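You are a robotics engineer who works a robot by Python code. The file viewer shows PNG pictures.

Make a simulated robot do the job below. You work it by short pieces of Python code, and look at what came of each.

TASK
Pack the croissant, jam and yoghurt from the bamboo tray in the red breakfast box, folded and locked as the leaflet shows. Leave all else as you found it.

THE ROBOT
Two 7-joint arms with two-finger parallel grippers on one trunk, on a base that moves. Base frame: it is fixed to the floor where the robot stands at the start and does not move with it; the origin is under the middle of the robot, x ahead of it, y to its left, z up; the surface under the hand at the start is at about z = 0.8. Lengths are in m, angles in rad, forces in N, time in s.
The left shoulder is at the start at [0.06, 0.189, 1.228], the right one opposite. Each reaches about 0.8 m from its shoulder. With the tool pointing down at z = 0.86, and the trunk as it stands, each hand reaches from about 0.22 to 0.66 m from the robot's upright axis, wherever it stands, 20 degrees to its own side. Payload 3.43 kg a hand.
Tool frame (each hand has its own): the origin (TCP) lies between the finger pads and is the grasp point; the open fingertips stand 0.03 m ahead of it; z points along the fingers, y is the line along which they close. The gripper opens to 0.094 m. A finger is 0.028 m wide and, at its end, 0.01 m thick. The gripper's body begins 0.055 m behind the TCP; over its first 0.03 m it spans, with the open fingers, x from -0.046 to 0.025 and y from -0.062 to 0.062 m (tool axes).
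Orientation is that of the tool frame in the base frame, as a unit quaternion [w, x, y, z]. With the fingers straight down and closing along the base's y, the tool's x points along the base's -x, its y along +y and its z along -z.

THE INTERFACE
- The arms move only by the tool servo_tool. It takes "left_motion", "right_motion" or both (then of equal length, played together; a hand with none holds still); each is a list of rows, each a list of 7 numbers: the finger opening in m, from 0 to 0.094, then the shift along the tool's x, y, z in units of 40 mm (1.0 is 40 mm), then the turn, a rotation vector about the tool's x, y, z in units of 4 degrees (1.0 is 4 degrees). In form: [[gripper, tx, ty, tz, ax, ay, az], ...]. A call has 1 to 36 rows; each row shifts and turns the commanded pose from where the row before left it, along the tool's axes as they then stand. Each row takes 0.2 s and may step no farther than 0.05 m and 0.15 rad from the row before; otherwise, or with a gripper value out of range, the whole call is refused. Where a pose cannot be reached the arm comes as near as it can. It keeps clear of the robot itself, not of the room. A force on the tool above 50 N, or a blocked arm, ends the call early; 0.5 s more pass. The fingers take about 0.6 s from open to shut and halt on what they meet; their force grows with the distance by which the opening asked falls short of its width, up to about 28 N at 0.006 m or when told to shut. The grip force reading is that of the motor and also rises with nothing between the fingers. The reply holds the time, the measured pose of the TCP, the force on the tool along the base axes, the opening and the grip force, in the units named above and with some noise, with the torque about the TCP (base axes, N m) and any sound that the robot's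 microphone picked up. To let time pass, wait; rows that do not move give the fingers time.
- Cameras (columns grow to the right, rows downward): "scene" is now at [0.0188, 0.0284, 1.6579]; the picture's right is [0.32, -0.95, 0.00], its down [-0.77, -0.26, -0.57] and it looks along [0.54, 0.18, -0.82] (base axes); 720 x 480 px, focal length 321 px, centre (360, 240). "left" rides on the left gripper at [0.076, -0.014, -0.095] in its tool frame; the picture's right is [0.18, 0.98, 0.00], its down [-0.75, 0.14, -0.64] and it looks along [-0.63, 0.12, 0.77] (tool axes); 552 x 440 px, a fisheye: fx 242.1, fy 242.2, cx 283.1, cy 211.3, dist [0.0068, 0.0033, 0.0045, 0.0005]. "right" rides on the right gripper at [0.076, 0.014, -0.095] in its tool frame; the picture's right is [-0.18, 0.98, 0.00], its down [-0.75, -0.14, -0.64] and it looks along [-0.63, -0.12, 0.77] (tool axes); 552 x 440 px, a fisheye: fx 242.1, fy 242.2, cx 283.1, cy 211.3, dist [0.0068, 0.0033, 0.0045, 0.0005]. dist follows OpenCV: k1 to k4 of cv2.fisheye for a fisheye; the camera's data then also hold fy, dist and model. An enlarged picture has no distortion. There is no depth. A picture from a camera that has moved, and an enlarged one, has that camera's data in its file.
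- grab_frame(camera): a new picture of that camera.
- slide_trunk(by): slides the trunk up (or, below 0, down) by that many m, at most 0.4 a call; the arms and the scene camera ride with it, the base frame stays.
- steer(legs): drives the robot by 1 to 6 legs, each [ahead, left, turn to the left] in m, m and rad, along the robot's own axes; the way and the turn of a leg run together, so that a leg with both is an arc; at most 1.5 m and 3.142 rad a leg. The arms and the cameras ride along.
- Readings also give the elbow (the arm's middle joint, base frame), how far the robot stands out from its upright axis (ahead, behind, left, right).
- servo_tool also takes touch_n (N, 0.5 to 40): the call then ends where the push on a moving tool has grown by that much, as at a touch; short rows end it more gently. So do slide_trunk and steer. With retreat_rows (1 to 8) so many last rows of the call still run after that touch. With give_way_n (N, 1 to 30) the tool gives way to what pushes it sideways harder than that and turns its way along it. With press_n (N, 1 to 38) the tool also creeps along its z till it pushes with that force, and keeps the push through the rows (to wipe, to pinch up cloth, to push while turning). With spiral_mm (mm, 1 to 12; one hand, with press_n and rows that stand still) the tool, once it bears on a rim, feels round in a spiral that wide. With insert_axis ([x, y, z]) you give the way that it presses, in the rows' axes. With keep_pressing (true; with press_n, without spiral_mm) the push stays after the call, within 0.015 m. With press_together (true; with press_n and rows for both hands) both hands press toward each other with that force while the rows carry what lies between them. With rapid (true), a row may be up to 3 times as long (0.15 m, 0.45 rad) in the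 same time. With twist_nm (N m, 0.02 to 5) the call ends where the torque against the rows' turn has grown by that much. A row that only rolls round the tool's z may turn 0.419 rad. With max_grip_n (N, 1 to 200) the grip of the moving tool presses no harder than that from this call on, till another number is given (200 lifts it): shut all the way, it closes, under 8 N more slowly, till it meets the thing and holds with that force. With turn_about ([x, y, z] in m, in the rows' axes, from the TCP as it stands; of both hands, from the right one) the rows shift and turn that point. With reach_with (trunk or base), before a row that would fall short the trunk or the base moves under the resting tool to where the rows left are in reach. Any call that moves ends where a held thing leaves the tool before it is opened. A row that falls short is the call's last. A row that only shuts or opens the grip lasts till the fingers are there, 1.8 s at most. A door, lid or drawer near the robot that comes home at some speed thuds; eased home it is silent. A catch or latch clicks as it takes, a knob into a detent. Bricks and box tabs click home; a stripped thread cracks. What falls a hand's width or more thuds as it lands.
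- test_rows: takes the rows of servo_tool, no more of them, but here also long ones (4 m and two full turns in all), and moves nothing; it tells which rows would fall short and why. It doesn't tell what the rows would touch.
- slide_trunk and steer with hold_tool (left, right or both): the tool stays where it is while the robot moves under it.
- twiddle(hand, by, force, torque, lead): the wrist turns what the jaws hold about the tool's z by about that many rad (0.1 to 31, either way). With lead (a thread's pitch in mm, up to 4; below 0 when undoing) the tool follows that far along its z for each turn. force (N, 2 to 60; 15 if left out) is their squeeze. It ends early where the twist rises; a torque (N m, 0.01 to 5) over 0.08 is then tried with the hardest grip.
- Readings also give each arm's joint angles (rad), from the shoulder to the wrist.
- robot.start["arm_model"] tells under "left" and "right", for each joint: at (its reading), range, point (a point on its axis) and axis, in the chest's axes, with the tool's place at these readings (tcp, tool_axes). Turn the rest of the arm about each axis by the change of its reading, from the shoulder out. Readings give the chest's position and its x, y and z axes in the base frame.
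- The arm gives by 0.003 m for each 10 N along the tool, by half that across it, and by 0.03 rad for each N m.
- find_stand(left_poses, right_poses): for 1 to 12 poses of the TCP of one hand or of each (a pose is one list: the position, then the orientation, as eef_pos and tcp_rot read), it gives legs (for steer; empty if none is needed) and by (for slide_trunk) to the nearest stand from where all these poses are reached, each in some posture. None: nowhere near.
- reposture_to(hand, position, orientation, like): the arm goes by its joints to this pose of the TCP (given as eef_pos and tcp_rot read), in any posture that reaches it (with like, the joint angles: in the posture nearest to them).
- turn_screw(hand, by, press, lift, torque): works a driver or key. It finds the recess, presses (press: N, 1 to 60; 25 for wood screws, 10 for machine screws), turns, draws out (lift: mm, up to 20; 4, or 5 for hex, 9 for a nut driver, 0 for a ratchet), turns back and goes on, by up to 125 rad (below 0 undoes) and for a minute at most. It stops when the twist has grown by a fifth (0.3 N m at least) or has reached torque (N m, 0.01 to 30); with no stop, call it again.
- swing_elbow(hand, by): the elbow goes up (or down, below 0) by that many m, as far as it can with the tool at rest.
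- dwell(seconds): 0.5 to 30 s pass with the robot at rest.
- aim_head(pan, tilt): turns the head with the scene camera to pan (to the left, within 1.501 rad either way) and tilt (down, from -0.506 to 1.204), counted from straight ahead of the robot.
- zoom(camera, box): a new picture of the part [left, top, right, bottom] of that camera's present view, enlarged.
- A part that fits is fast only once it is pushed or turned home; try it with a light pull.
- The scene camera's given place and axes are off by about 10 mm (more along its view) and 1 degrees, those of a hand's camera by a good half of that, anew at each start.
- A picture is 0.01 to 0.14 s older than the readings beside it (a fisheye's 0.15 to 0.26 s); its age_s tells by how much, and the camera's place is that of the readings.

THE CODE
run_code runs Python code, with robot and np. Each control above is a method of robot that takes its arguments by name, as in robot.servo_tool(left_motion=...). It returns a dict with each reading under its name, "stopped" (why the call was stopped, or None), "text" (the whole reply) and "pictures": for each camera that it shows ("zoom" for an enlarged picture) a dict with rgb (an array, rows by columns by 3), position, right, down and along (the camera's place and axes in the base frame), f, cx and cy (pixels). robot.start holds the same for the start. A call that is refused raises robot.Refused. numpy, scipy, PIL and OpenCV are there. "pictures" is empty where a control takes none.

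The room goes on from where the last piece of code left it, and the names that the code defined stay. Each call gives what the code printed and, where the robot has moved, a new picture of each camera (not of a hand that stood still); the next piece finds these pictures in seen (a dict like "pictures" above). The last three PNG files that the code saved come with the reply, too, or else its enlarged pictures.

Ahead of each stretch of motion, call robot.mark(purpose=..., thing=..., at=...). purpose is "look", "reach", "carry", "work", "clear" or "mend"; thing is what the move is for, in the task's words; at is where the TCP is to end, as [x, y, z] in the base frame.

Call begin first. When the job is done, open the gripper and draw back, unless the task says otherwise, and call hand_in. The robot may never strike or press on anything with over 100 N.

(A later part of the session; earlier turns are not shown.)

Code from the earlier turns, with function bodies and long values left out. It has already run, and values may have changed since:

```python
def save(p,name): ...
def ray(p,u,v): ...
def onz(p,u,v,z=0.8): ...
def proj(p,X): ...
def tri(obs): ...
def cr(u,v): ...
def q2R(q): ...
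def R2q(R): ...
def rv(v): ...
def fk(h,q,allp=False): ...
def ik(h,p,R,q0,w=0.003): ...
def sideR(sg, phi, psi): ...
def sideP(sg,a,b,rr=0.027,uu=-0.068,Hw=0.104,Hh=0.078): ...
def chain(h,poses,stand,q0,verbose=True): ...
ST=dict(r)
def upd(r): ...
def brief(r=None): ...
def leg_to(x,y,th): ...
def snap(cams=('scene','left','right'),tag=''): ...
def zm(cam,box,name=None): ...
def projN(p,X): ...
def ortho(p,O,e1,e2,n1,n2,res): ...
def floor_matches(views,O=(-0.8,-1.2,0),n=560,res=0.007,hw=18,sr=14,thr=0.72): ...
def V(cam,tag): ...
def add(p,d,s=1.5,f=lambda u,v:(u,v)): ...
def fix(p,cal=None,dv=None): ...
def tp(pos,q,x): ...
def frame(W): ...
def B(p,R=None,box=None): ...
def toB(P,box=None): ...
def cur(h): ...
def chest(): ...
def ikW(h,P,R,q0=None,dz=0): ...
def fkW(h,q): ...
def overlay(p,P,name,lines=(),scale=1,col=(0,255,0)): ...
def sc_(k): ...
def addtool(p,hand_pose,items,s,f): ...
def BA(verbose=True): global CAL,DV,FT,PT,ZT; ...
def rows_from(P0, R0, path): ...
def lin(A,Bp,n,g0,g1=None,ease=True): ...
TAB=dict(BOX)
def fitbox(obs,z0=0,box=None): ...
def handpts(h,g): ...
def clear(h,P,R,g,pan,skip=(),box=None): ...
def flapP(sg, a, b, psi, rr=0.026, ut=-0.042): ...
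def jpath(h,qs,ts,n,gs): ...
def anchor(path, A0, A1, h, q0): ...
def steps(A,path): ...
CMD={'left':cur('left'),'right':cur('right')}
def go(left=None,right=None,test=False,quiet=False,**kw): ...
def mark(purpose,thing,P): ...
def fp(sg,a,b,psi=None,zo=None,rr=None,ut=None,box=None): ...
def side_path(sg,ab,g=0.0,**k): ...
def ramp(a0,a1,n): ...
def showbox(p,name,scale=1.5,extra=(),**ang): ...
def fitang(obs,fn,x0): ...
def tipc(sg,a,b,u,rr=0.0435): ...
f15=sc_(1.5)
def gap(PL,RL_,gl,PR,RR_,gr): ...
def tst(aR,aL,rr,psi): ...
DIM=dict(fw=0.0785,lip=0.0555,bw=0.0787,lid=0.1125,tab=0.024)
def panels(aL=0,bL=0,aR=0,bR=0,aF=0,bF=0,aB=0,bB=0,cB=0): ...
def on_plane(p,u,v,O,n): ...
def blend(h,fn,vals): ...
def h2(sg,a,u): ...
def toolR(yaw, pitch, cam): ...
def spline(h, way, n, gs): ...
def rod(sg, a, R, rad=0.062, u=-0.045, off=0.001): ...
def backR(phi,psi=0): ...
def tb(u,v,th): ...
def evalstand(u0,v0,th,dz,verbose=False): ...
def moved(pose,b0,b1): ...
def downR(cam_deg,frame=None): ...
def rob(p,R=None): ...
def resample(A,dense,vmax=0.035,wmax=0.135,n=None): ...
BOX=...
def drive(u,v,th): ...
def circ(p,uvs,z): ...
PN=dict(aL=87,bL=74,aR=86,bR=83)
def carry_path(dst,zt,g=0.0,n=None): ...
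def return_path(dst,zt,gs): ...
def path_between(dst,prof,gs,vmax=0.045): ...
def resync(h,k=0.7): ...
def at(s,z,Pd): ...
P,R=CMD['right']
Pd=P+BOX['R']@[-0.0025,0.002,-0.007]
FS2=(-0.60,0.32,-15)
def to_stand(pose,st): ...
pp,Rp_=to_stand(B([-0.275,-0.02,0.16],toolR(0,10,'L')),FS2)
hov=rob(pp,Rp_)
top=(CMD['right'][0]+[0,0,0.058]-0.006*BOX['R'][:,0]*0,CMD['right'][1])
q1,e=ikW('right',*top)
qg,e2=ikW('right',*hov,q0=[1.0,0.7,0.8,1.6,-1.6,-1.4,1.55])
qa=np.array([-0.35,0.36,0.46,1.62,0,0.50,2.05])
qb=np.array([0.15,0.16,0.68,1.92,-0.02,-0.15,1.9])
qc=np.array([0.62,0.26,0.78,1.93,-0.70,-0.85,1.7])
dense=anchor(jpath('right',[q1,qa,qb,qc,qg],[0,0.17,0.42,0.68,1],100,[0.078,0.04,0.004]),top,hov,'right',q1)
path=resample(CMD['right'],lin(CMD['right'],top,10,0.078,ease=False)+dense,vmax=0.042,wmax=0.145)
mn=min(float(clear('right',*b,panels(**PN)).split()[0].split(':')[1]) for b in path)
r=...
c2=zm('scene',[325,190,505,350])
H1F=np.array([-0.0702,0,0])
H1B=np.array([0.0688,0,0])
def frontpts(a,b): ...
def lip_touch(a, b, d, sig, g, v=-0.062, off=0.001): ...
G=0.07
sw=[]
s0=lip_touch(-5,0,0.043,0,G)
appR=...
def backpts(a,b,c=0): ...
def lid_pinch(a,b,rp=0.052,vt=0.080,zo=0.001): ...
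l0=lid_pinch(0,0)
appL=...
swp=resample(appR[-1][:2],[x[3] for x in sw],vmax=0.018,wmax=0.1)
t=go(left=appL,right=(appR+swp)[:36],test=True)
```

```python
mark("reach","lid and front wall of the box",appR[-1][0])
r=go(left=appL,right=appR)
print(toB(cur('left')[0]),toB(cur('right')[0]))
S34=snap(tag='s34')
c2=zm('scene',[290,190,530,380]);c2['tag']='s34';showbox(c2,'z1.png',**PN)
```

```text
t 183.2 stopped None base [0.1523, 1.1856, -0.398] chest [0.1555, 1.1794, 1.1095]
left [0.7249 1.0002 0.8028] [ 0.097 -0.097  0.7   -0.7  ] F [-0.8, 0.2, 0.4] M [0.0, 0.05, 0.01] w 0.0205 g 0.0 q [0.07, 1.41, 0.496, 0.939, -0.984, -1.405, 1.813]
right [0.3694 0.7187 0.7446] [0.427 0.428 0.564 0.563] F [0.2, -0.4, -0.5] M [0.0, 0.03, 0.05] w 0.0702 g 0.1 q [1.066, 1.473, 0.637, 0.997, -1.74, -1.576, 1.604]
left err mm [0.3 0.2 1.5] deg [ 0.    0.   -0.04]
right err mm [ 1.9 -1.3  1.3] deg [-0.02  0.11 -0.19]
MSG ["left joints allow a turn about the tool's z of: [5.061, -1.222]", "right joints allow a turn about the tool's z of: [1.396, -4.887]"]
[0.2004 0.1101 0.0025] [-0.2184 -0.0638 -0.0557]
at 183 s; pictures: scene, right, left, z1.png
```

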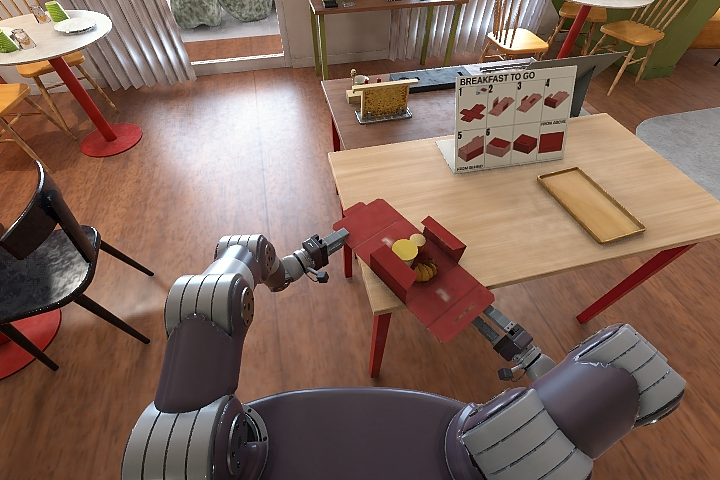

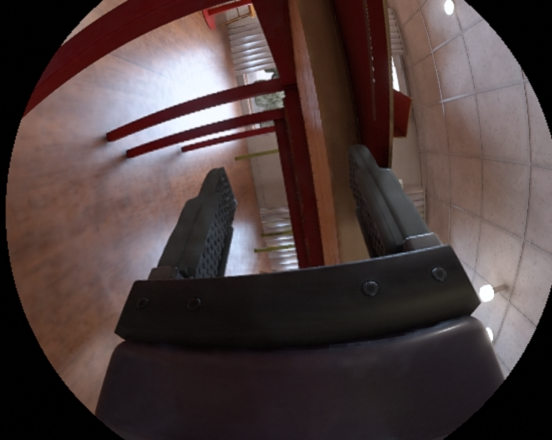

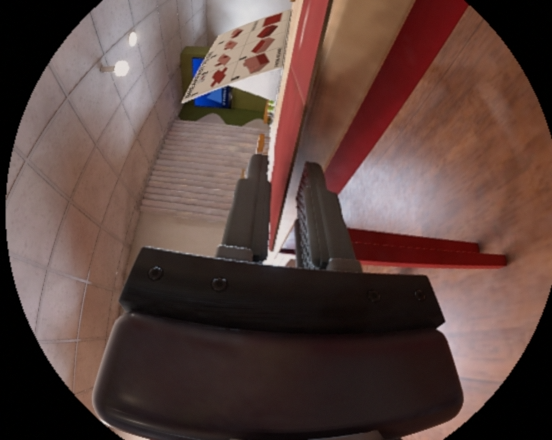

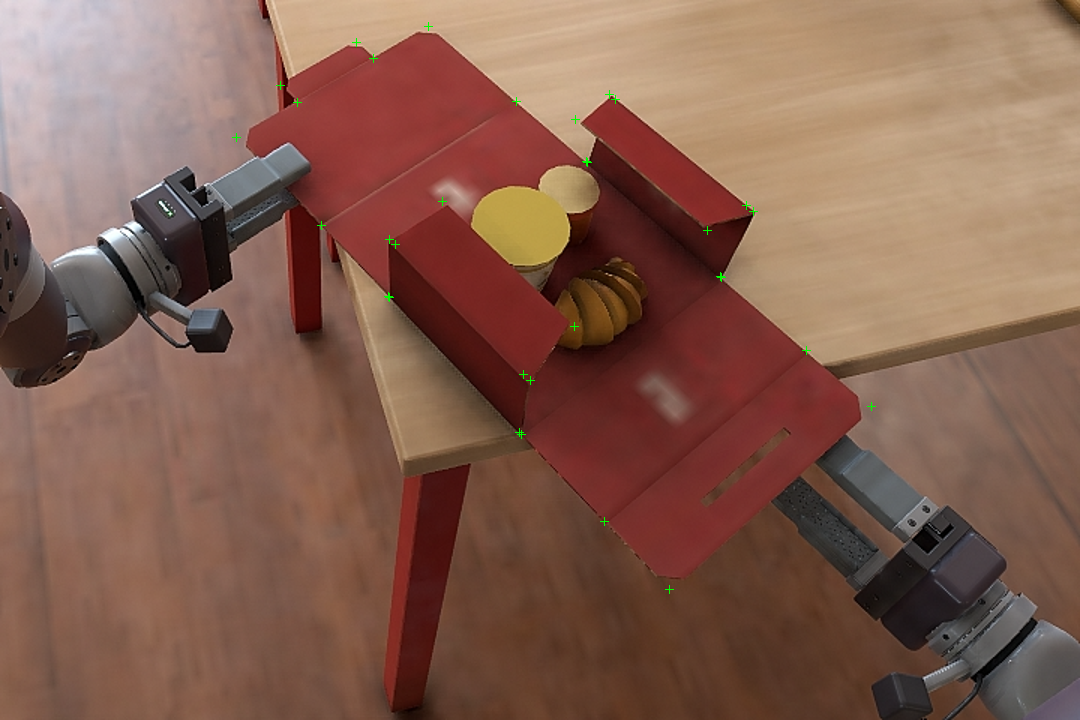

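```python
resync('left',0.6);resync('right',0.6)
mark("work","front wall of the box",sw[-1][3][0])
r=go(left=[(*B(*l0),0.0)],max_grip_n=200,quiet=True);print(r['left_width'],r['left_grip_force'])
k=[i for i,x in enumerate(sw) if x[1]>=46][0]
swp=resample(CMD['right'],[x[3] for x in sw[:k+1]],vmax=0.018,wmax=0.1)
r=go(right=swp)
S35=snap(tag='s35')
c2=zm('scene',[320,190,500,350]);c2['tag']='s35';showbox(c2,'z1.png',aF=sw[k][0],bF=sw[k][1],**PN)
```

```text
left err mm [ 0.2  1.  -0.2] deg [ 0.   -0.   -0.04]
MSG ["left joints allow a turn about the tool's z of: [5.061, -1.222]"]
0.0009 27.9
t 187.2 stopped None base [0.1523, 1.1856, -0.4] chest [0.1555, 1.1799, 1.1106]
left [0.7255 1.0009 0.801 ] [-0.101  0.101 -0.7    0.7  ] F [2.7, 1.8, 0.7] M [-0.02, 0.02, 0.28] w 0.0009 g 27.8 q [0.066, 1.41, 0.499, 0.941, -0.974, -1.405, 1.81]
right [0.4882 0.7553 0.9024] [0.235 0.558 0.733 0.309] F [-3.0, -2.5, 2.2] M [0.07, -0.18, -0.03] w 0.07 g 0.0 q [0.504, 0.466, 0.616, 1.766, -1.473, -0.724, 1.981]
right err mm [-1.1  0.8  0.6] deg [ 0.15 -0.45 -0.37]
MSG ["right joints allow a turn about the tool's z of: [1.047, -5.585]"]
at 187 s; pictures: scene, right, left, z1.png
```

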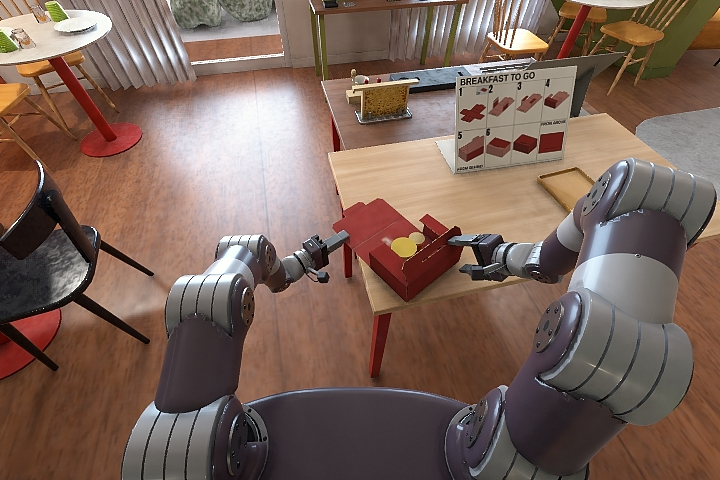

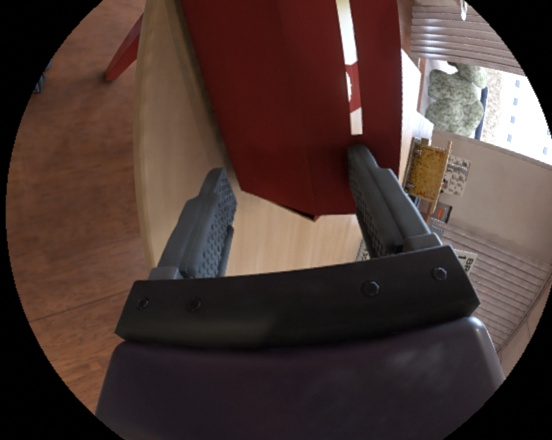

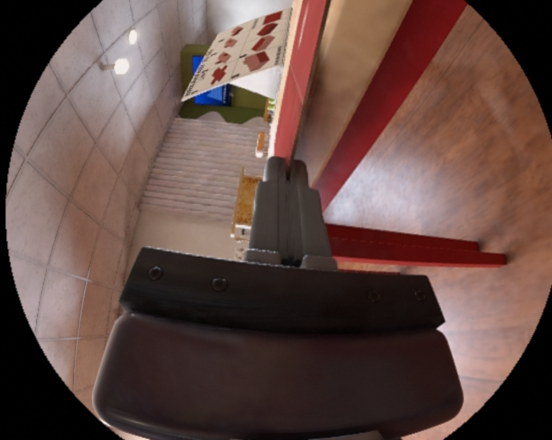

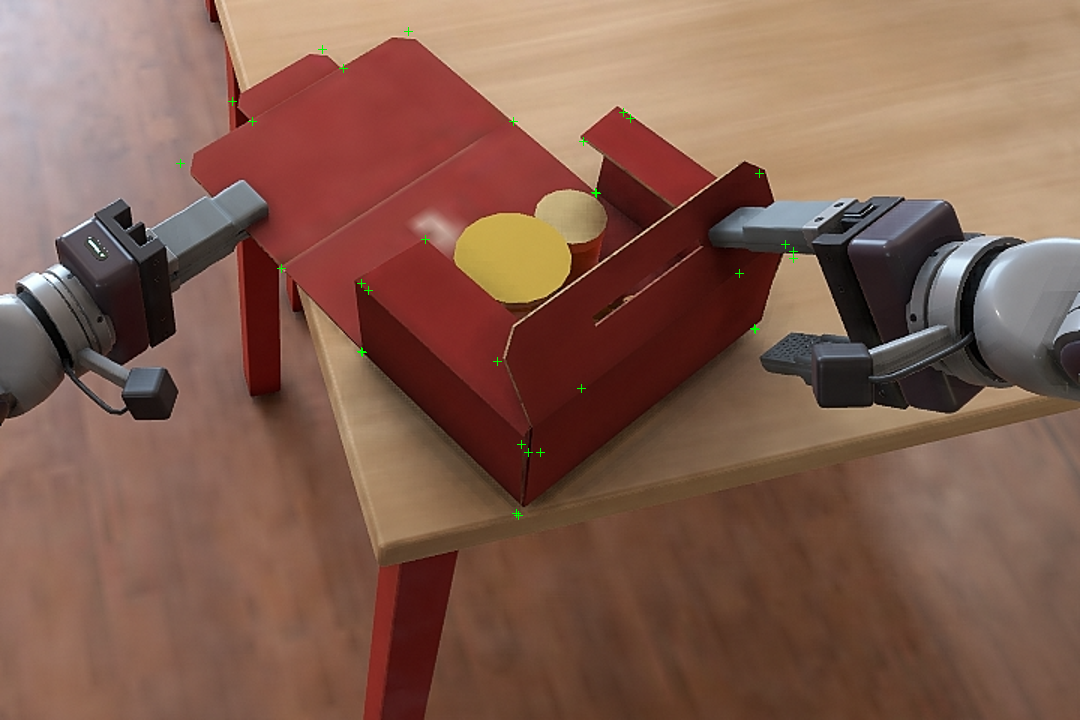

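```python
def tip_pts(x):
    th,a,b=x;Rt=rv([0,np.radians(th),0]);H,d,n=frontpts(a,b)
    T=lambda p:H1B+Rt@(np.array(p)-H1B)
    return [T(H1F+[0,.1007,0]),T(H+[0,.1007,0]),T(H+d*.0437+[0,.1007,0]),T(H+d*.0555+[0,.089,0]),T(H+d*.0555+[0,-.089,0]),T(H+d*.0437+[0,-.1007,0]),T(H1F+[0,-.1007,0])]
x=fitang([(c2,*f15(524,505)),(c2,*f15(529,430)),(c2,*f15(503,360)),(c2,*f15(513,325)),(c2,*f15(745,162)),(c2,*f15(767,174)),(c2,*f15(762,321))],tip_pts,[4.,88,30])
e1=zm('scene',[385,255,430,305],'z1.png');e2=zm('scene',[425,205,475,270],'z2.png')
e3=zm('right',[200,0,440,240],'z3.png')
```

```text
[ 4.4875 90.6749 32.5049] [-1.8  1.6  1.  -0.1 -0.1 -0.3 -0.6  2.   1.  -0.2 -0.6 -2.5 -0.5 -0.2]
at 187 s; pictures: z1.png, z2.png, z3.png
```

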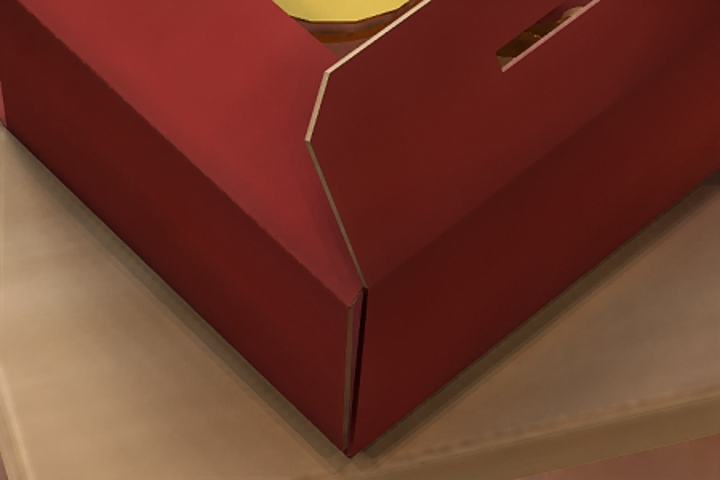

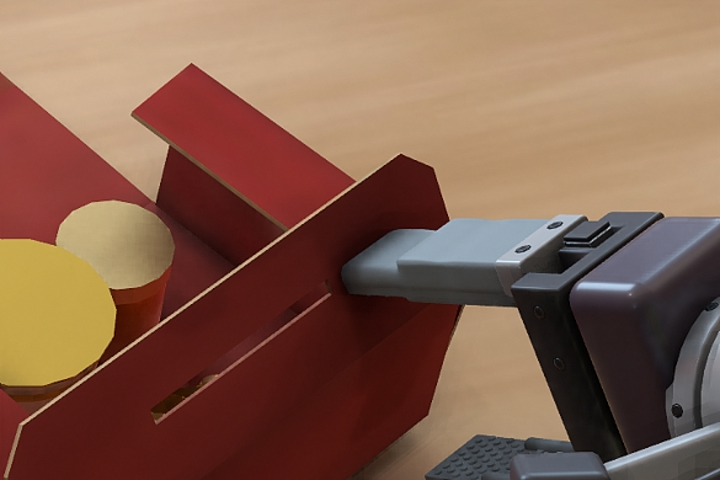

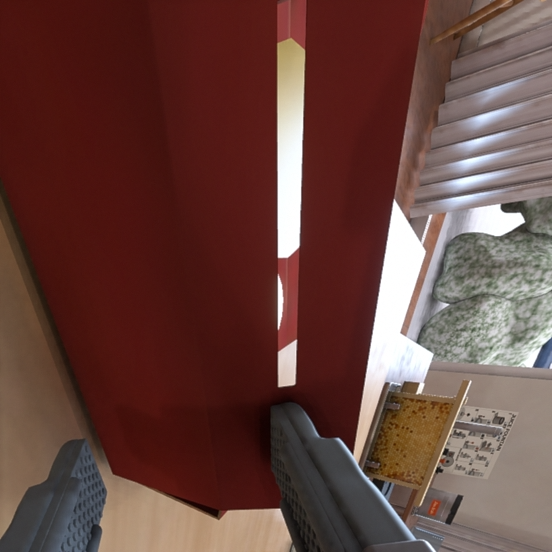

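```python
end=lip_touch(89,86,0.031,48,G);print(toB(CMD['right'][0]),end[0])
path=lin(CMD['right'],B(*end),5,G)
mark("work","lip of the front wall",path[-1][0])
r=go(right=path)
S36=snap(tag='s36')
c2=zm('scene',[320,190,500,350]);c2['tag']='s36';showbox(c2,'z1.png',aF=89,bF=86,aL=90,bL=88,aR=89,bR=89)
```

```text
[-0.0932 -0.062   0.1015] [-0.091  -0.062   0.0798]
t 188.4 stopped None base [0.1523, 1.1857, -0.398] chest [0.1558, 1.1804, 1.1107]
left [0.7257 1.0012 0.801 ] [-0.101  0.101 -0.7    0.7  ] F [2.4, 0.1, 2.0] M [0.01, 0.03, 0.25] w 0.0009 g 27.6 q [0.066, 1.408, 0.499, 0.941, -0.972, -1.405, 1.81]
right [0.4919 0.7567 0.8822] [0.219 0.562 0.743 0.29 ] F [-0.8, 0.8, 5.2] M [0.09, -0.22, -0.01] w 0.0706 g 2.1 q [0.476, 0.518, 0.614, 1.731, -1.468, -0.674, 1.984]
right err mm [0.5 1.6 2.2] deg [ 0.2  -0.59 -0.01]
MSG ["right joints allow a turn about the tool's z of: [1.047, -5.585]"]
at 189 s; pictures: scene, right, z1.png
```

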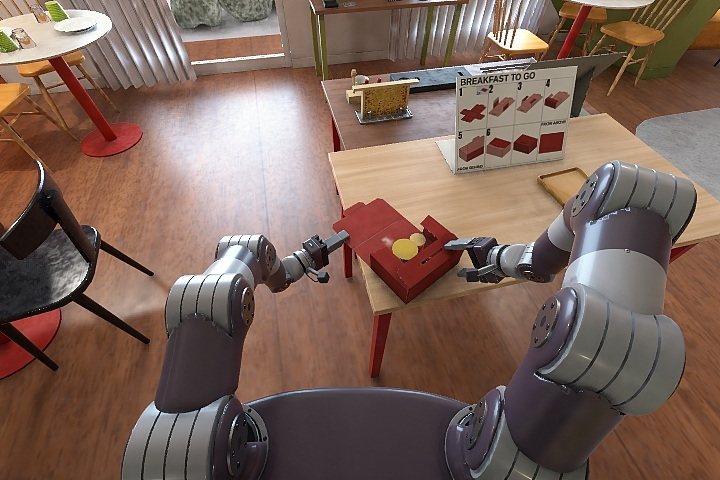

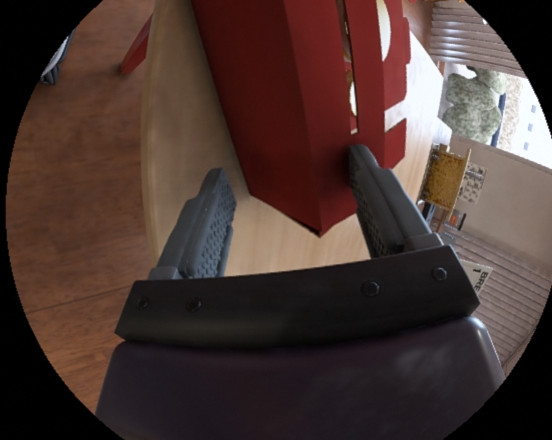

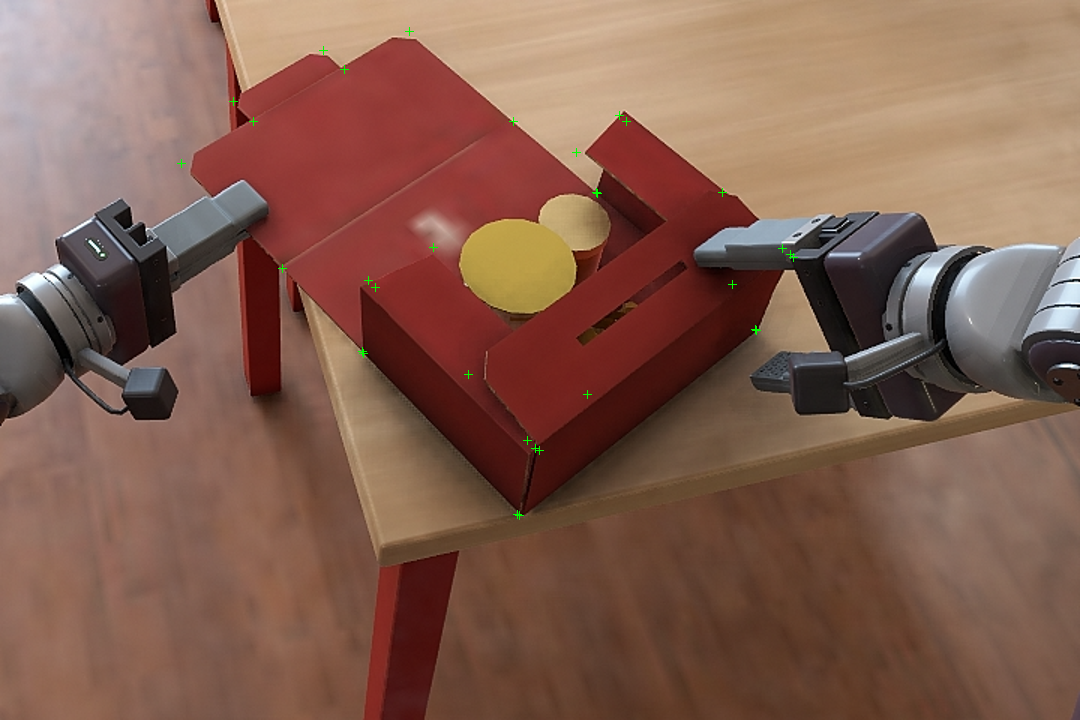

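```python
x=fitang([(c2,*f15(521,513)),(c2,*f15(535,448)),(c2,*f15(485,378)),(c2,*f15(487,352)),(c2,*f15(722,194)),(c2,*f15(737,196)),(c2,*f15(759,329))],tip_pts,[0.,88,80])
fitang([(c2,*f15(361,287)),(c2,*f15(433,256)),(c2,*f15(529,455))],lambda x:[h2(1,x[0],0.068),tipc(1,x[0],x[1],0.0575),h2(1,x[0],-0.0685)],[85.,80.])
fitang([(c2,*f15(624,112)),(c2,*f15(585,152))],lambda x:[h2(-1,x[0],0.068),tipc(-1,x[0],x[1],0.0575)],[85.,80.])
print(toB(cur('right')[0]),toB(cur('left')[0]))
P,R=CMD['right']
mark("work","lip of the front wall",P-[0,0,0.003])
r=go(right=[(P-[0,0,0.003],R,G)],quiet=True)
r=upd(robot.dwell(seconds=4));brief()
S37=snap(tag='s37')
c2=zm('scene',[320,190,500,350]);c2['tag']='s37';showbox(c2,'z1.png',aF=89,bF=86,aL=88,bL=88,aR=88,bR=88)
```

```text
[ 0.7383 89.872  73.4847] [-0.2  1.7  2.1 -0.4  0.4  1.7  0.7 -0.5 -5.1 -2.5  3.   0.  -0.1  0.5]
[86.0194 90.1938] [ 0.1 -1.  -0.9 -0.  -0.1 -0.1]
[86.57   88.7726] [-0.5  0.8  1.1  0.4]
[-0.0901 -0.0606  0.0819] [0.2015 0.1109 0.0007]
right err mm [0.2 0.2 1.5] deg [ 0.2  -0.59 -0.01]
MSG ["right joints allow a turn about the tool's z of: [1.047, -5.585]"]
t 193.1 stopped None base [0.1523, 1.1856, -0.398] chest [0.1558, 1.1801, 1.1106]
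left [0.7254 1.001  0.801 ] [-0.1  0.1 -0.7  0.7] F [1.3, 0.4, 1.0] M [-0.07, 0.02, 0.29] w 0.0009 g 28.3 q [0.066, 1.408, 0.499, 0.942, -0.974, -1.405, 1.81]
right [0.4912 0.7552 0.8783] [0.219 0.562 0.743 0.291] F [0.8, 0.8, 4.7] M [0.08, -0.18, 0.04] w 0.0706 g 2.1 q [0.476, 0.527, 0.618, 1.724, -1.463, -0.672, 1.976]
at 193 s; pictures: scene, right, z1.png
```

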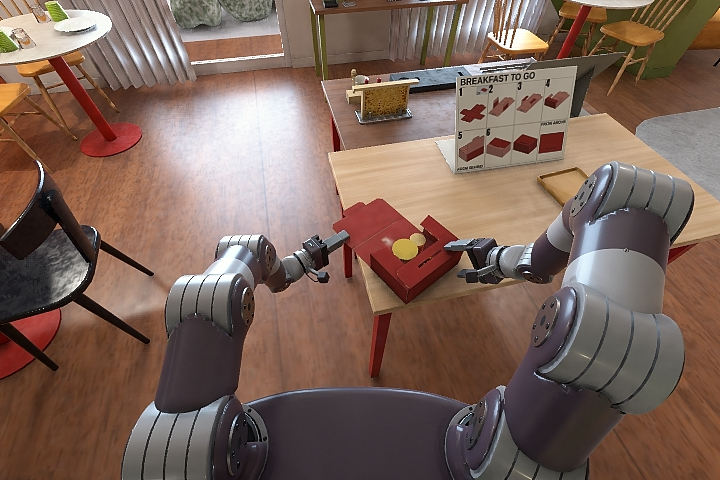

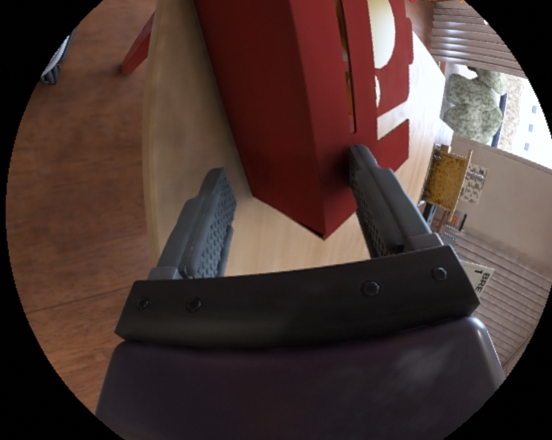

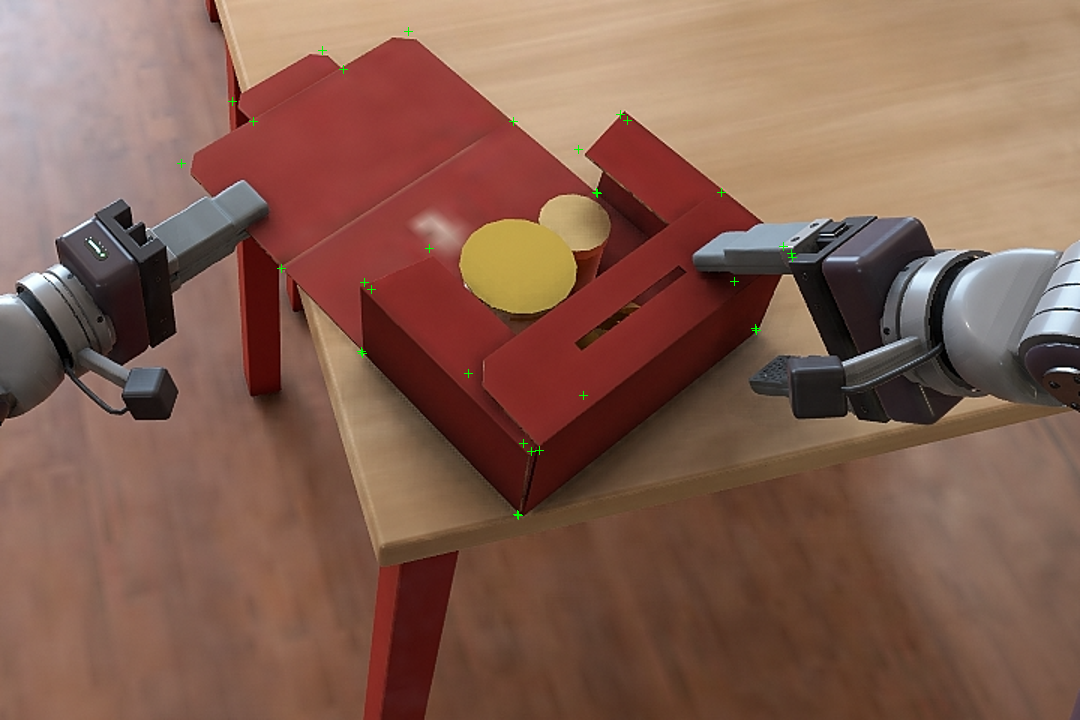

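```python
PN2=dict(aL=86,bL=92,aR=86.5,bR=90,aF=90,bF=81)
print('pinch',toB(cur('left')[0]))
rp=0.053
ab=[(a,0) for a in np.linspace(0,87,45)[1:]]+[(87,b) for b in np.linspace(0,45,24)[1:]]
dense=[(*B(*lid_pinch(a,b,rp,0.0808,0.0008)),0.0) for a,b in ab]
pl=resample(CMD['left'],dense,vmax=0.016,wmax=0.125);print(len(pl))
for (a,b),x in list(zip(ab,dense))[::8]+[(ab[-1],dense[-1])]: print(round(a),round(b),toB(x[0]),clear('left',x[0],x[1],0.002,panels(aB=a,bB=b,**PN2),('B1',)),round(gap(x[0],x[1],0.002,*cur('right'),0.07),3))
t=go(left=pl,test=True)
if 'every row' in t['text']:
    mark("work","back wall of the box",pl[-1][0])
    r=go(left=pl)
    S38=snap(tag='s38')
    c2=zm('scene',[320,170,500,330]);c2['tag']='s38';showbox(c2,'z1.png',aB=87,bB=45,**PN2)
```

```text
pinch [0.2011 0.1108 0.0007]
20
2 0 [0.201  0.1108 0.0054] table:10 B0:39 B2:60 0.268
18 0 [0.1948 0.1108 0.0412] table:29 B0:39 B2:59 0.254
34 0 [0.179  0.1108 0.074 ] B0:39 table:58 B2:59 0.237
49 0 [0.1548 0.1108 0.1013] B0:39 B2:59 B1:67 0.218
65 0 [0.1242 0.1108 0.1209] B0:40 L0:53 L1:57 0.196
81 0 [0.0893 0.1108 0.1315] B0:40 L0:44 L1:45 0.175
87 10 [0.0667 0.1108 0.1326] B0:40 L1:40 L0:41 0.163
87 25 [0.0527 0.1108 0.129 ] L1:34 L0:34 B0:40 0.156
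87 41 [0.0403 0.1108 0.1217] L1:25 L0:25 B0:40 0.148
87 45 [0.0375 0.1108 0.1194] L1:22 L0:22 B0:40 0.146
every row is in reach
t 197.5 stopped None base [0.1523, 1.1856, -0.398] chest [0.155, 1.1794, 1.1106]
left [0.5667 0.9578 0.9186] [ 0.678  0.599  0.378 -0.194] F [0.6, -4.4, 1.3] M [0.08, 0.12, 0.41] w 0.0009 g 28.2 q [-0.26, 0.581, 1.112, 1.405, -0.627, -1.534, -0.705]
right [0.4915 0.7564 0.8781] [0.218 0.56  0.745 0.29 ] F [-1.1, 3.7, 4.3] M [0.02, -0.19, 0.09] w 0.0705 g 0.8 q [0.476, 0.529, 0.618, 1.724, -1.466, -0.672, 1.976]
left err mm [-1.3  1.4 -1. ] deg [0.18 0.28 0.47]
MSG ["left joints allow a turn about the tool's z of: [2.443, -3.665]"]
at 198 s; pictures: scene, left, z1.png
```

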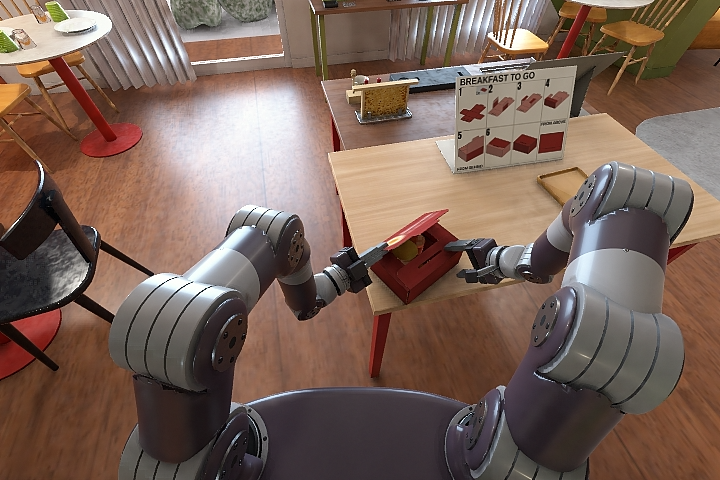

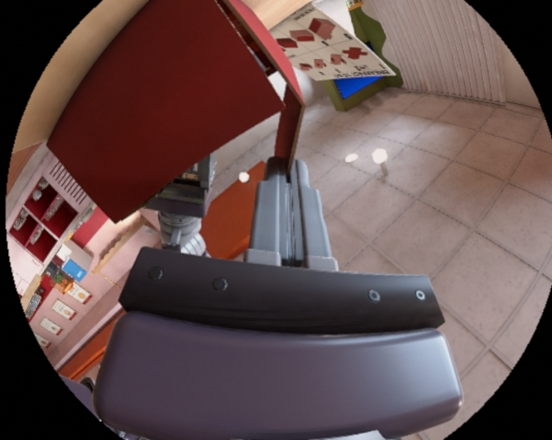

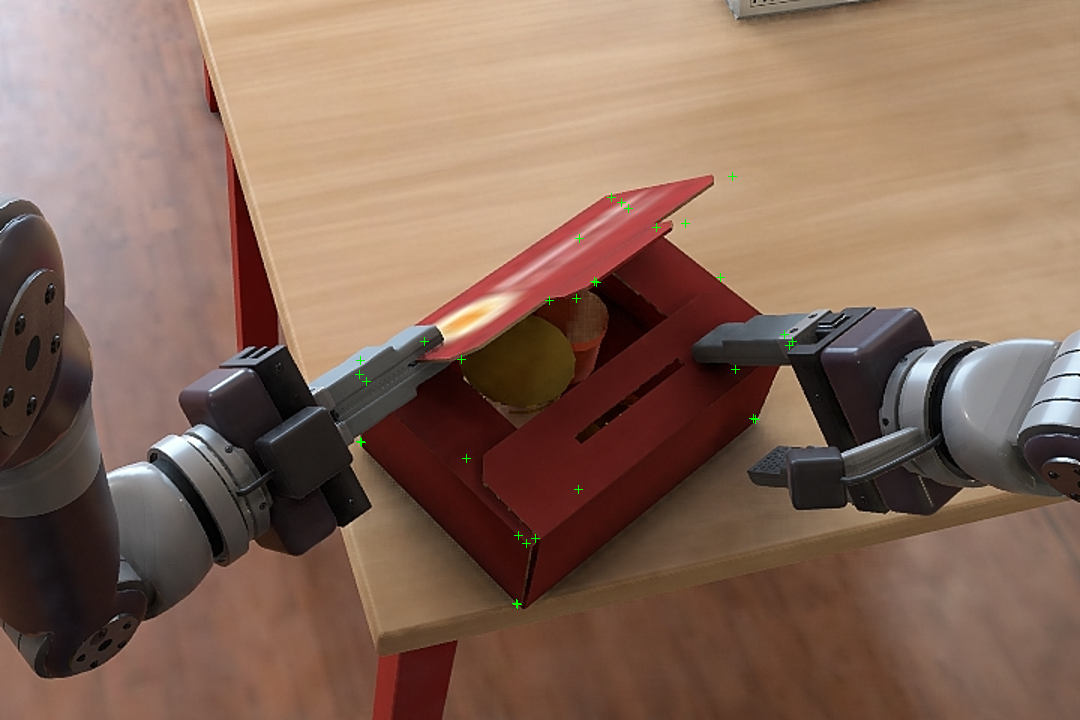

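```python
resync('right',0.5)
def tab_pose(e_,n_,g,a=87,b=45,v=0.024,H3o=None):
    # the lower finger's pad corner at (e_,n_) in the lid's frame, from the tab's crease
    H2,H3,e,_=backpts(a,b);n=np.array([-e[2],0,e[0]]);R=toolR(0,180-(a+b),'L')
    P=(H3 if H3o is None else H3o)+e*(e_+0.03)+n*(n_-g/2);P[1]=v;return P,R
rev=[(*B(*lip_touch(a,b,0.031,sg,G)),G) for a,b,sg in [(89,70,48),(84,58,47),(72,50,46),(58,46,45),(46,42,44)]]
pre=tab_pose(0.040,-0.014,0.034)
way=[x[:2] for x in rev]+[B([-0.175,-0.05,0.13],toolR(0,45,'L')),B([-0.13,-0.015,0.215],toolR(0,47,'L')),B(pre[0]+[-0.02,-0.004,0.008],pre[1]),B(*pre)]
pr_=resample(CMD['right'],spline('right',way,150,[G,G,0.06,0.034,0.034]),vmax=0.024)
print(len(pr_))
for b in pr_: print(toB(b[0]),round(b[2],3),clear('right',*b,panels(aL=86,bL=78,aR=86,bR=84,aF=52,bF=47,aB=87,bB=45)),round(gap(*cur('left'),0.002,*b),3))
t=go(right=pr_,test=True)
```

```text
17
[-0.0949 -0.0621  0.088 ] 0.07 F0:0 F1:1 R1:6 0.146
[-0.1175 -0.062   0.0941] 0.07 F0:12 F1:14 R1:16 0.156
[-0.141  -0.062   0.0937] 0.07 F1:1 F0:31 R1:33 0.17
[-0.1636 -0.062   0.087 ] 0.07 F1:1 F0:30 table:42 0.186
[-0.1791 -0.0609  0.084 ] 0.067 F1:15 F0:31 table:49 0.197
[-0.1773 -0.0559  0.107 ] 0.065 F1:18 F0:51 table:67 0.191
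[-0.175  -0.0501  0.1297] 0.063 F1:27 F0:64 R1:83 0.187
[-0.17   -0.0431  0.1517] 0.061 F1:40 F0:72 R1:94 0.182
[-0.1616 -0.0359  0.1725] 0.057 F1:55 F0:81 B2:97 0.178
[-0.1507 -0.0282  0.1919] 0.052 F1:54 B2:89 F0:93 0.173
[-0.137  -0.0194  0.209 ] 0.046 F1:58 B2:82 B1:104 0.167
[-0.1198 -0.0092  0.2213] 0.04 F1:64 B2:74 B1:97 0.158
[-0.1001  0.0002  0.2302] 0.034 B2:65 F1:74 B1:89 0.148
[-0.0791  0.0087  0.2368] 0.034 B2:56 B1:80 F1:86 0.136
[-0.0571  0.0163  0.2409] 0.034 B2:44 B1:68 F1:99 0.122
[-0.0348  0.0222  0.2391] 0.034 B2:28 B1:51 F1:111 0.105
[-0.0245  0.024   0.2337] 0.034 B2:17 B1:40 L1:108 0.094
every row is in reach
at 198 s; pictures: scene
```

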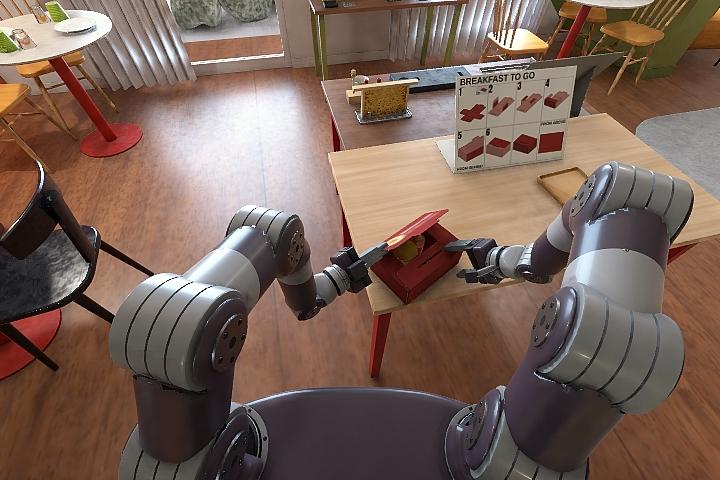

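```python
rev=[(*B(*lip_touch(a,b,0.031,sg,G)),G) for a,b,sg in [(89,70,48),(84,58,47),(72,50,46),(58,45,45),(42,38,44)]]
way=[x[:2] for x in rev]+[B([-0.187,-0.05,0.125],toolR(0,45,'L')),B([-0.135,-0.015,0.213],toolR(0,47,'L')),B(pre[0]+[-0.02,-0.004,0.008],pre[1]),B(*pre)]
dense=spline('right',way,150,[G,G,0.06,0.034,0.034])
pr_=lin(CMD['right'],rev[0][:2],2,G)+resample(rev[0][:2],[d for d in dense if np.linalg.norm(d[0]-CMD['right'][0])>np.linalg.norm(rev[0][0]-CMD['right'][0])],vmax=0.026)
mark("reach","tab of the lid",pr_[-1][0])
r=go(right=pr_)
S39=snap(tag='s39')
PN3=dict(aL=86,bL=78,aR=86,bR=84,aF=52,bF=47)
c2=zm('scene',[320,160,500,320]);c2['tag']='s39';showbox(c2,'z1.png',aB=87,bB=45,**PN3)
e3=zm('right',[150,0,420,260]);e3['tag']='s39';showbox(e3,'z2.png',aB=87,bB=45,**PN3)
```

```text
t 201.6 stopped None base [0.1523, 1.1856, -0.398] chest [0.1552, 1.1799, 1.1106]
left [0.5685 0.9593 0.9202] [ 0.68   0.599  0.373 -0.2  ] F [1.0, -0.8, 0.7] M [-0.21, -0.01, -0.09] w 0.0009 g 28.1 q [-0.25, 0.588, 1.11, 1.398, -0.649, -1.539, -0.7]
right [0.5331 0.8583 1.0335] [0.216 0.564 0.745 0.284] F [-0.2, -0.2, 0.2] M [0.01, 0.01, 0.02] w 0.0343 g 0.1 q [0.145, 0.162, 0.314, 2.068, -1.656, -0.508, 2.562]
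right err mm [ 1.1  2.3 -0.5] deg [-0.14  0.17 -0.11]
MSG ["right joints allow a turn about the tool's z of: [0.524, -5.934]"]
at 202 s; pictures: scene, right, z1.png, z2.png
```

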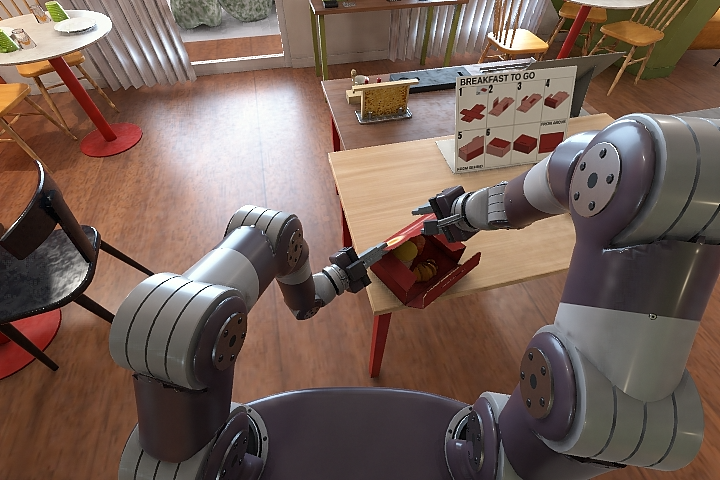

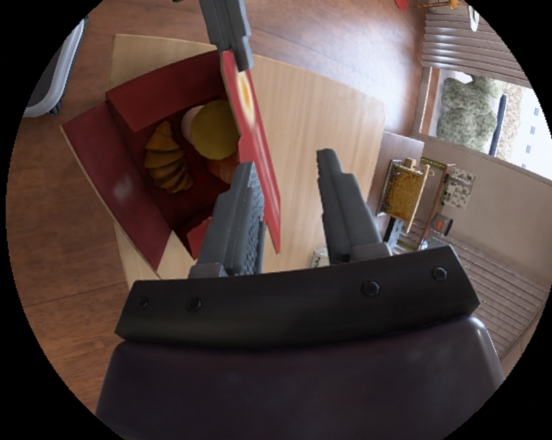

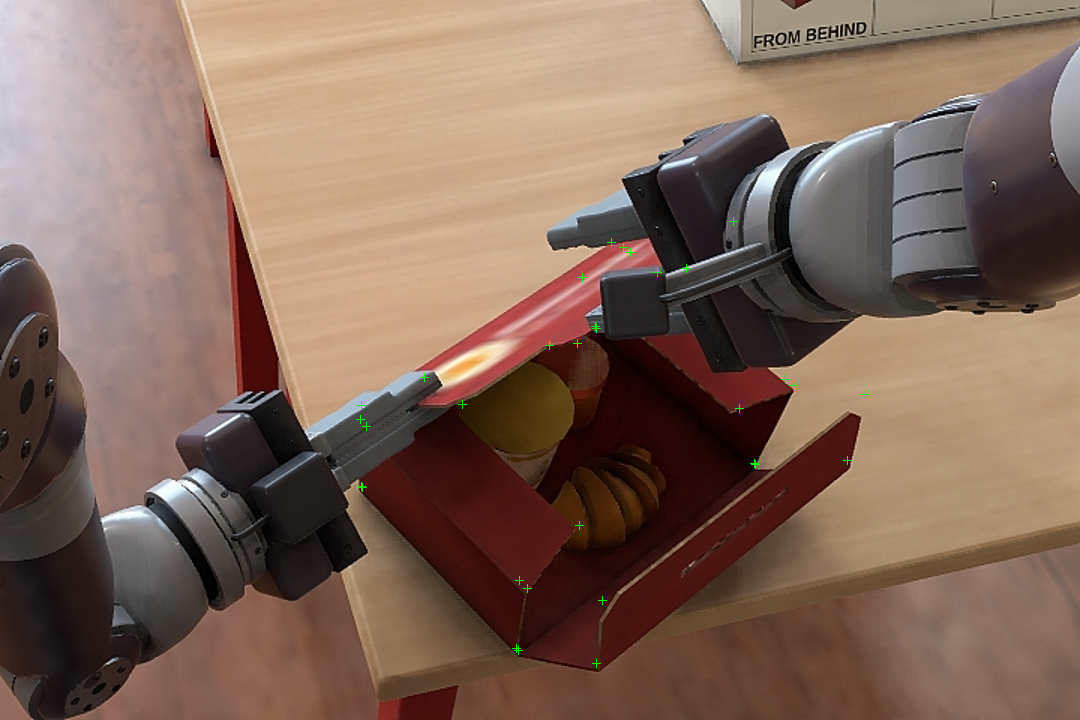

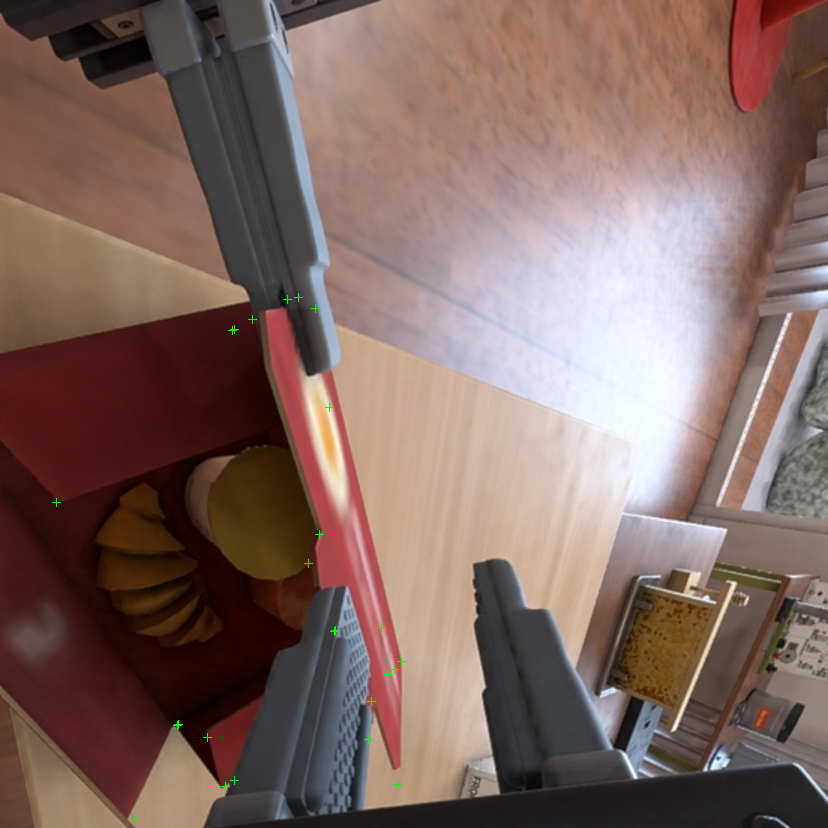

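```python
print('tab root L',toB(tri([(fix(c2),*f15(546,347)),(fix(e3),*f15(319,538))])[0]),backpts(87,45)[1],'lid corner',toB(tri([(fix(c2),*f15(443,405)),(fix(e3),*f15(268,366))])[0]))
resync('right',0.8);resync('left',0.5)
hook=[(0.030,-0.015),(0.0205,-0.0145),(0.019,-0.009),(0.0175,-0.002),(0.0135,0.0045),(0.0085,0.009),(0.0055,0.0145),(0.003,0.019),(-0.003,0.0195),(-0.009,0.0175),(-0.0145,0.0138)]
pr_=[(*B(*tab_pose(e_,n_,0.034)),0.034) for e_,n_ in hook]
mark("work","tab of the lid",pr_[-1][0])
r=go(right=pr_)
S40=snap(tag='s40')
c2=zm('scene',[370,190,470,270]);c2['tag']='s40';showbox(c2,'z1.png',aB=87,bB=45,cB=138,**PN3)
e3=zm('right',[190,60,370,240]);e3['tag']='s40';showbox(e3,'z2.png',aB=87,bB=45,cB=138,**PN3)
```

```text
tab root L [0.0067 0.033  0.1466] [-0.0007  0.      0.1609] lid corner [0.0223 0.0877 0.122 ]
t 204.2 stopped None base [0.1523, 1.1856, -0.398] chest [0.1556, 1.18, 1.1106]
left [0.5687 0.9595 0.9203] [ 0.68   0.599  0.374 -0.2  ] F [1.0, 1.1, 0.3] M [-0.1, 0.04, -0.03] w 0.0009 g 27.4 q [-0.25, 0.588, 1.11, 1.4, -0.649, -1.539, -0.7]
right [0.5462 0.8609 0.9744] [0.216 0.564 0.746 0.282] F [-0.8, -0.9, 0.1] M [-0.04, 0.03, 0.0] w 0.0344 g 0.7 q [0.119, 0.25, 0.496, 1.951, -1.361, -0.504, 2.251]
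right err mm [-1.   0.6 -0.5] deg [-0.34  0.32 -0.09]
MSG ["right joints allow a turn about the tool's z of: [0.873, -5.76]"]
at 204 s; pictures: scene, right, z1.png, z2.png
```

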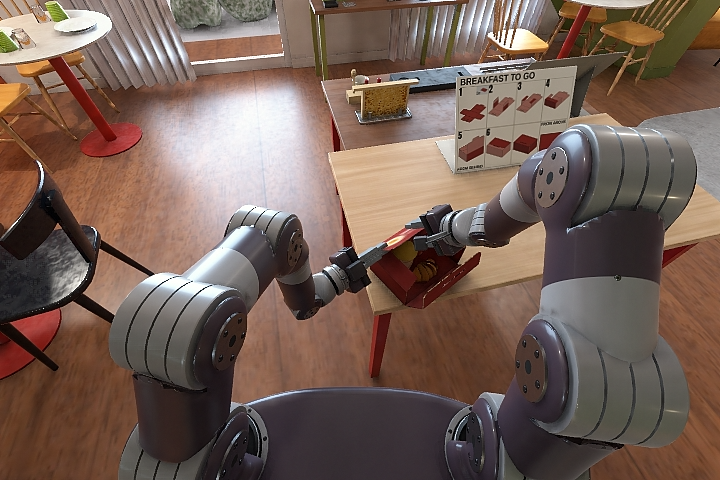

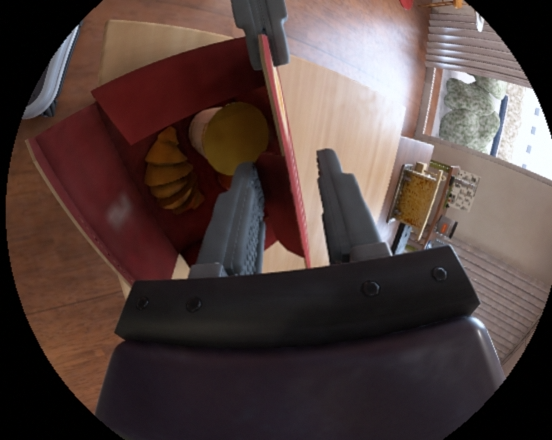

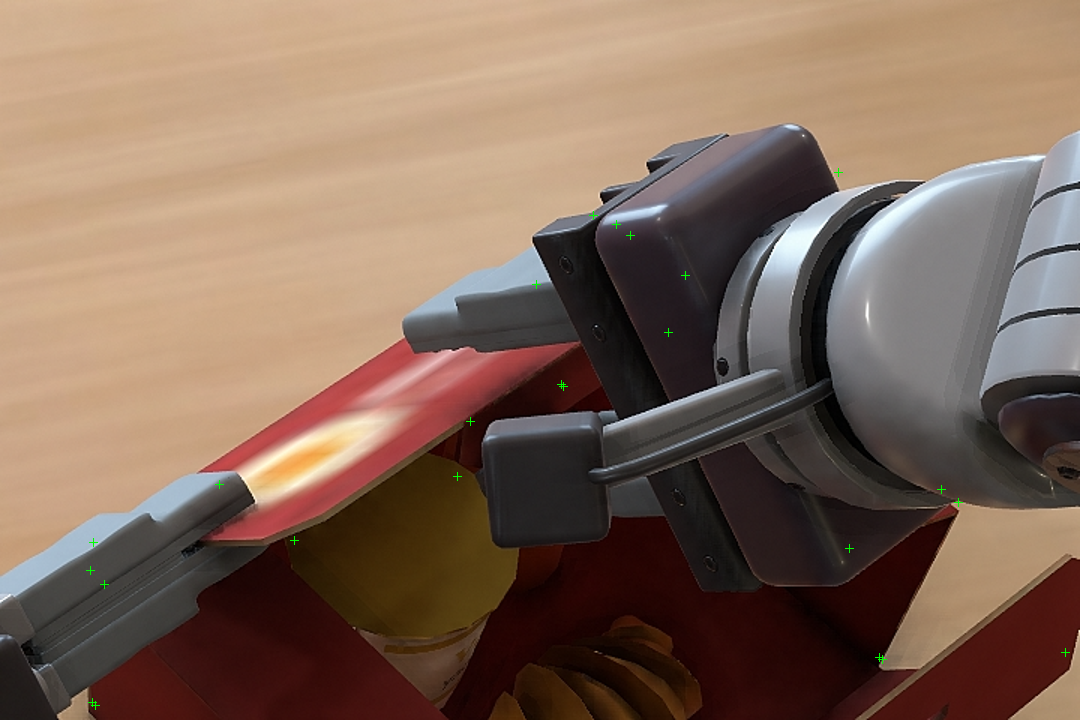

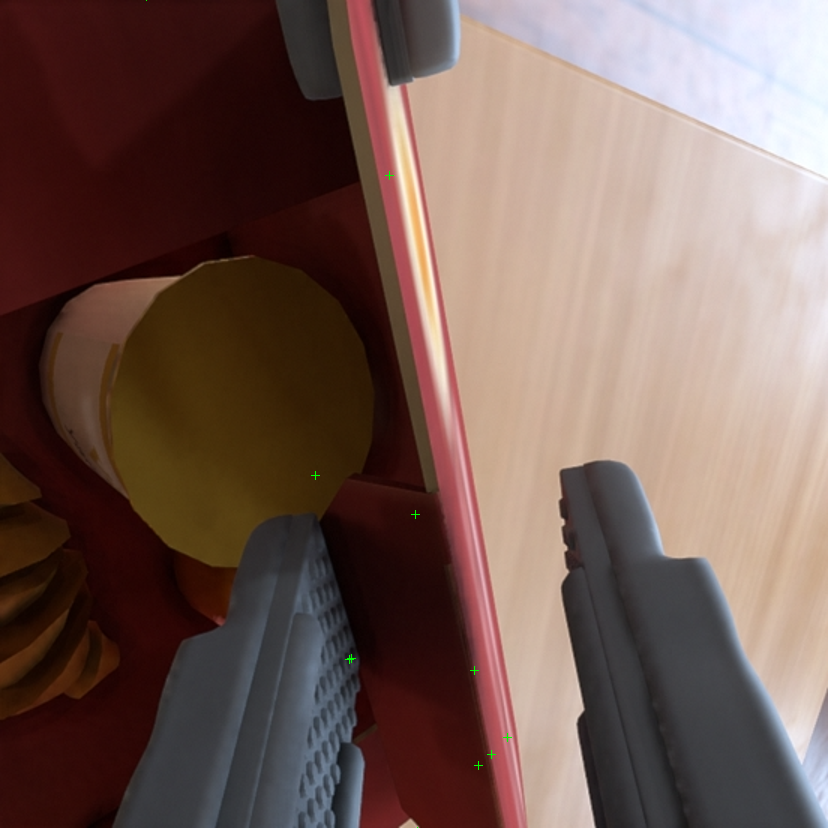

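```python
S=snap(tag='tabhook')
save(S['right'],'r.png');save(S['left'],'l.png')
z=zm('scene',[320,170,500,330],'s.png')
brief()
```

```text
t 204.2 stopped None base [0.1523, 1.1856, -0.398] chest [0.1556, 1.18, 1.1106]
left [0.5687 0.9595 0.9203] [ 0.68   0.599  0.374 -0.2  ] F [1.0, 1.1, 0.3] M [-0.1, 0.04, -0.03] w 0.0009 g 27.4 q [-0.25, 0.588, 1.11, 1.4, -0.649, -1.539, -0.7]
right [0.5462 0.8609 0.9744] [0.216 0.564 0.746 0.282] F [-0.8, -0.9, 0.1] M [-0.04, 0.03, 0.0] w 0.0344 g 0.7 q [0.119, 0.25, 0.496, 1.951, -1.361, -0.504, 2.251]
at 204 s; pictures: r.png, l.png, s.png
```

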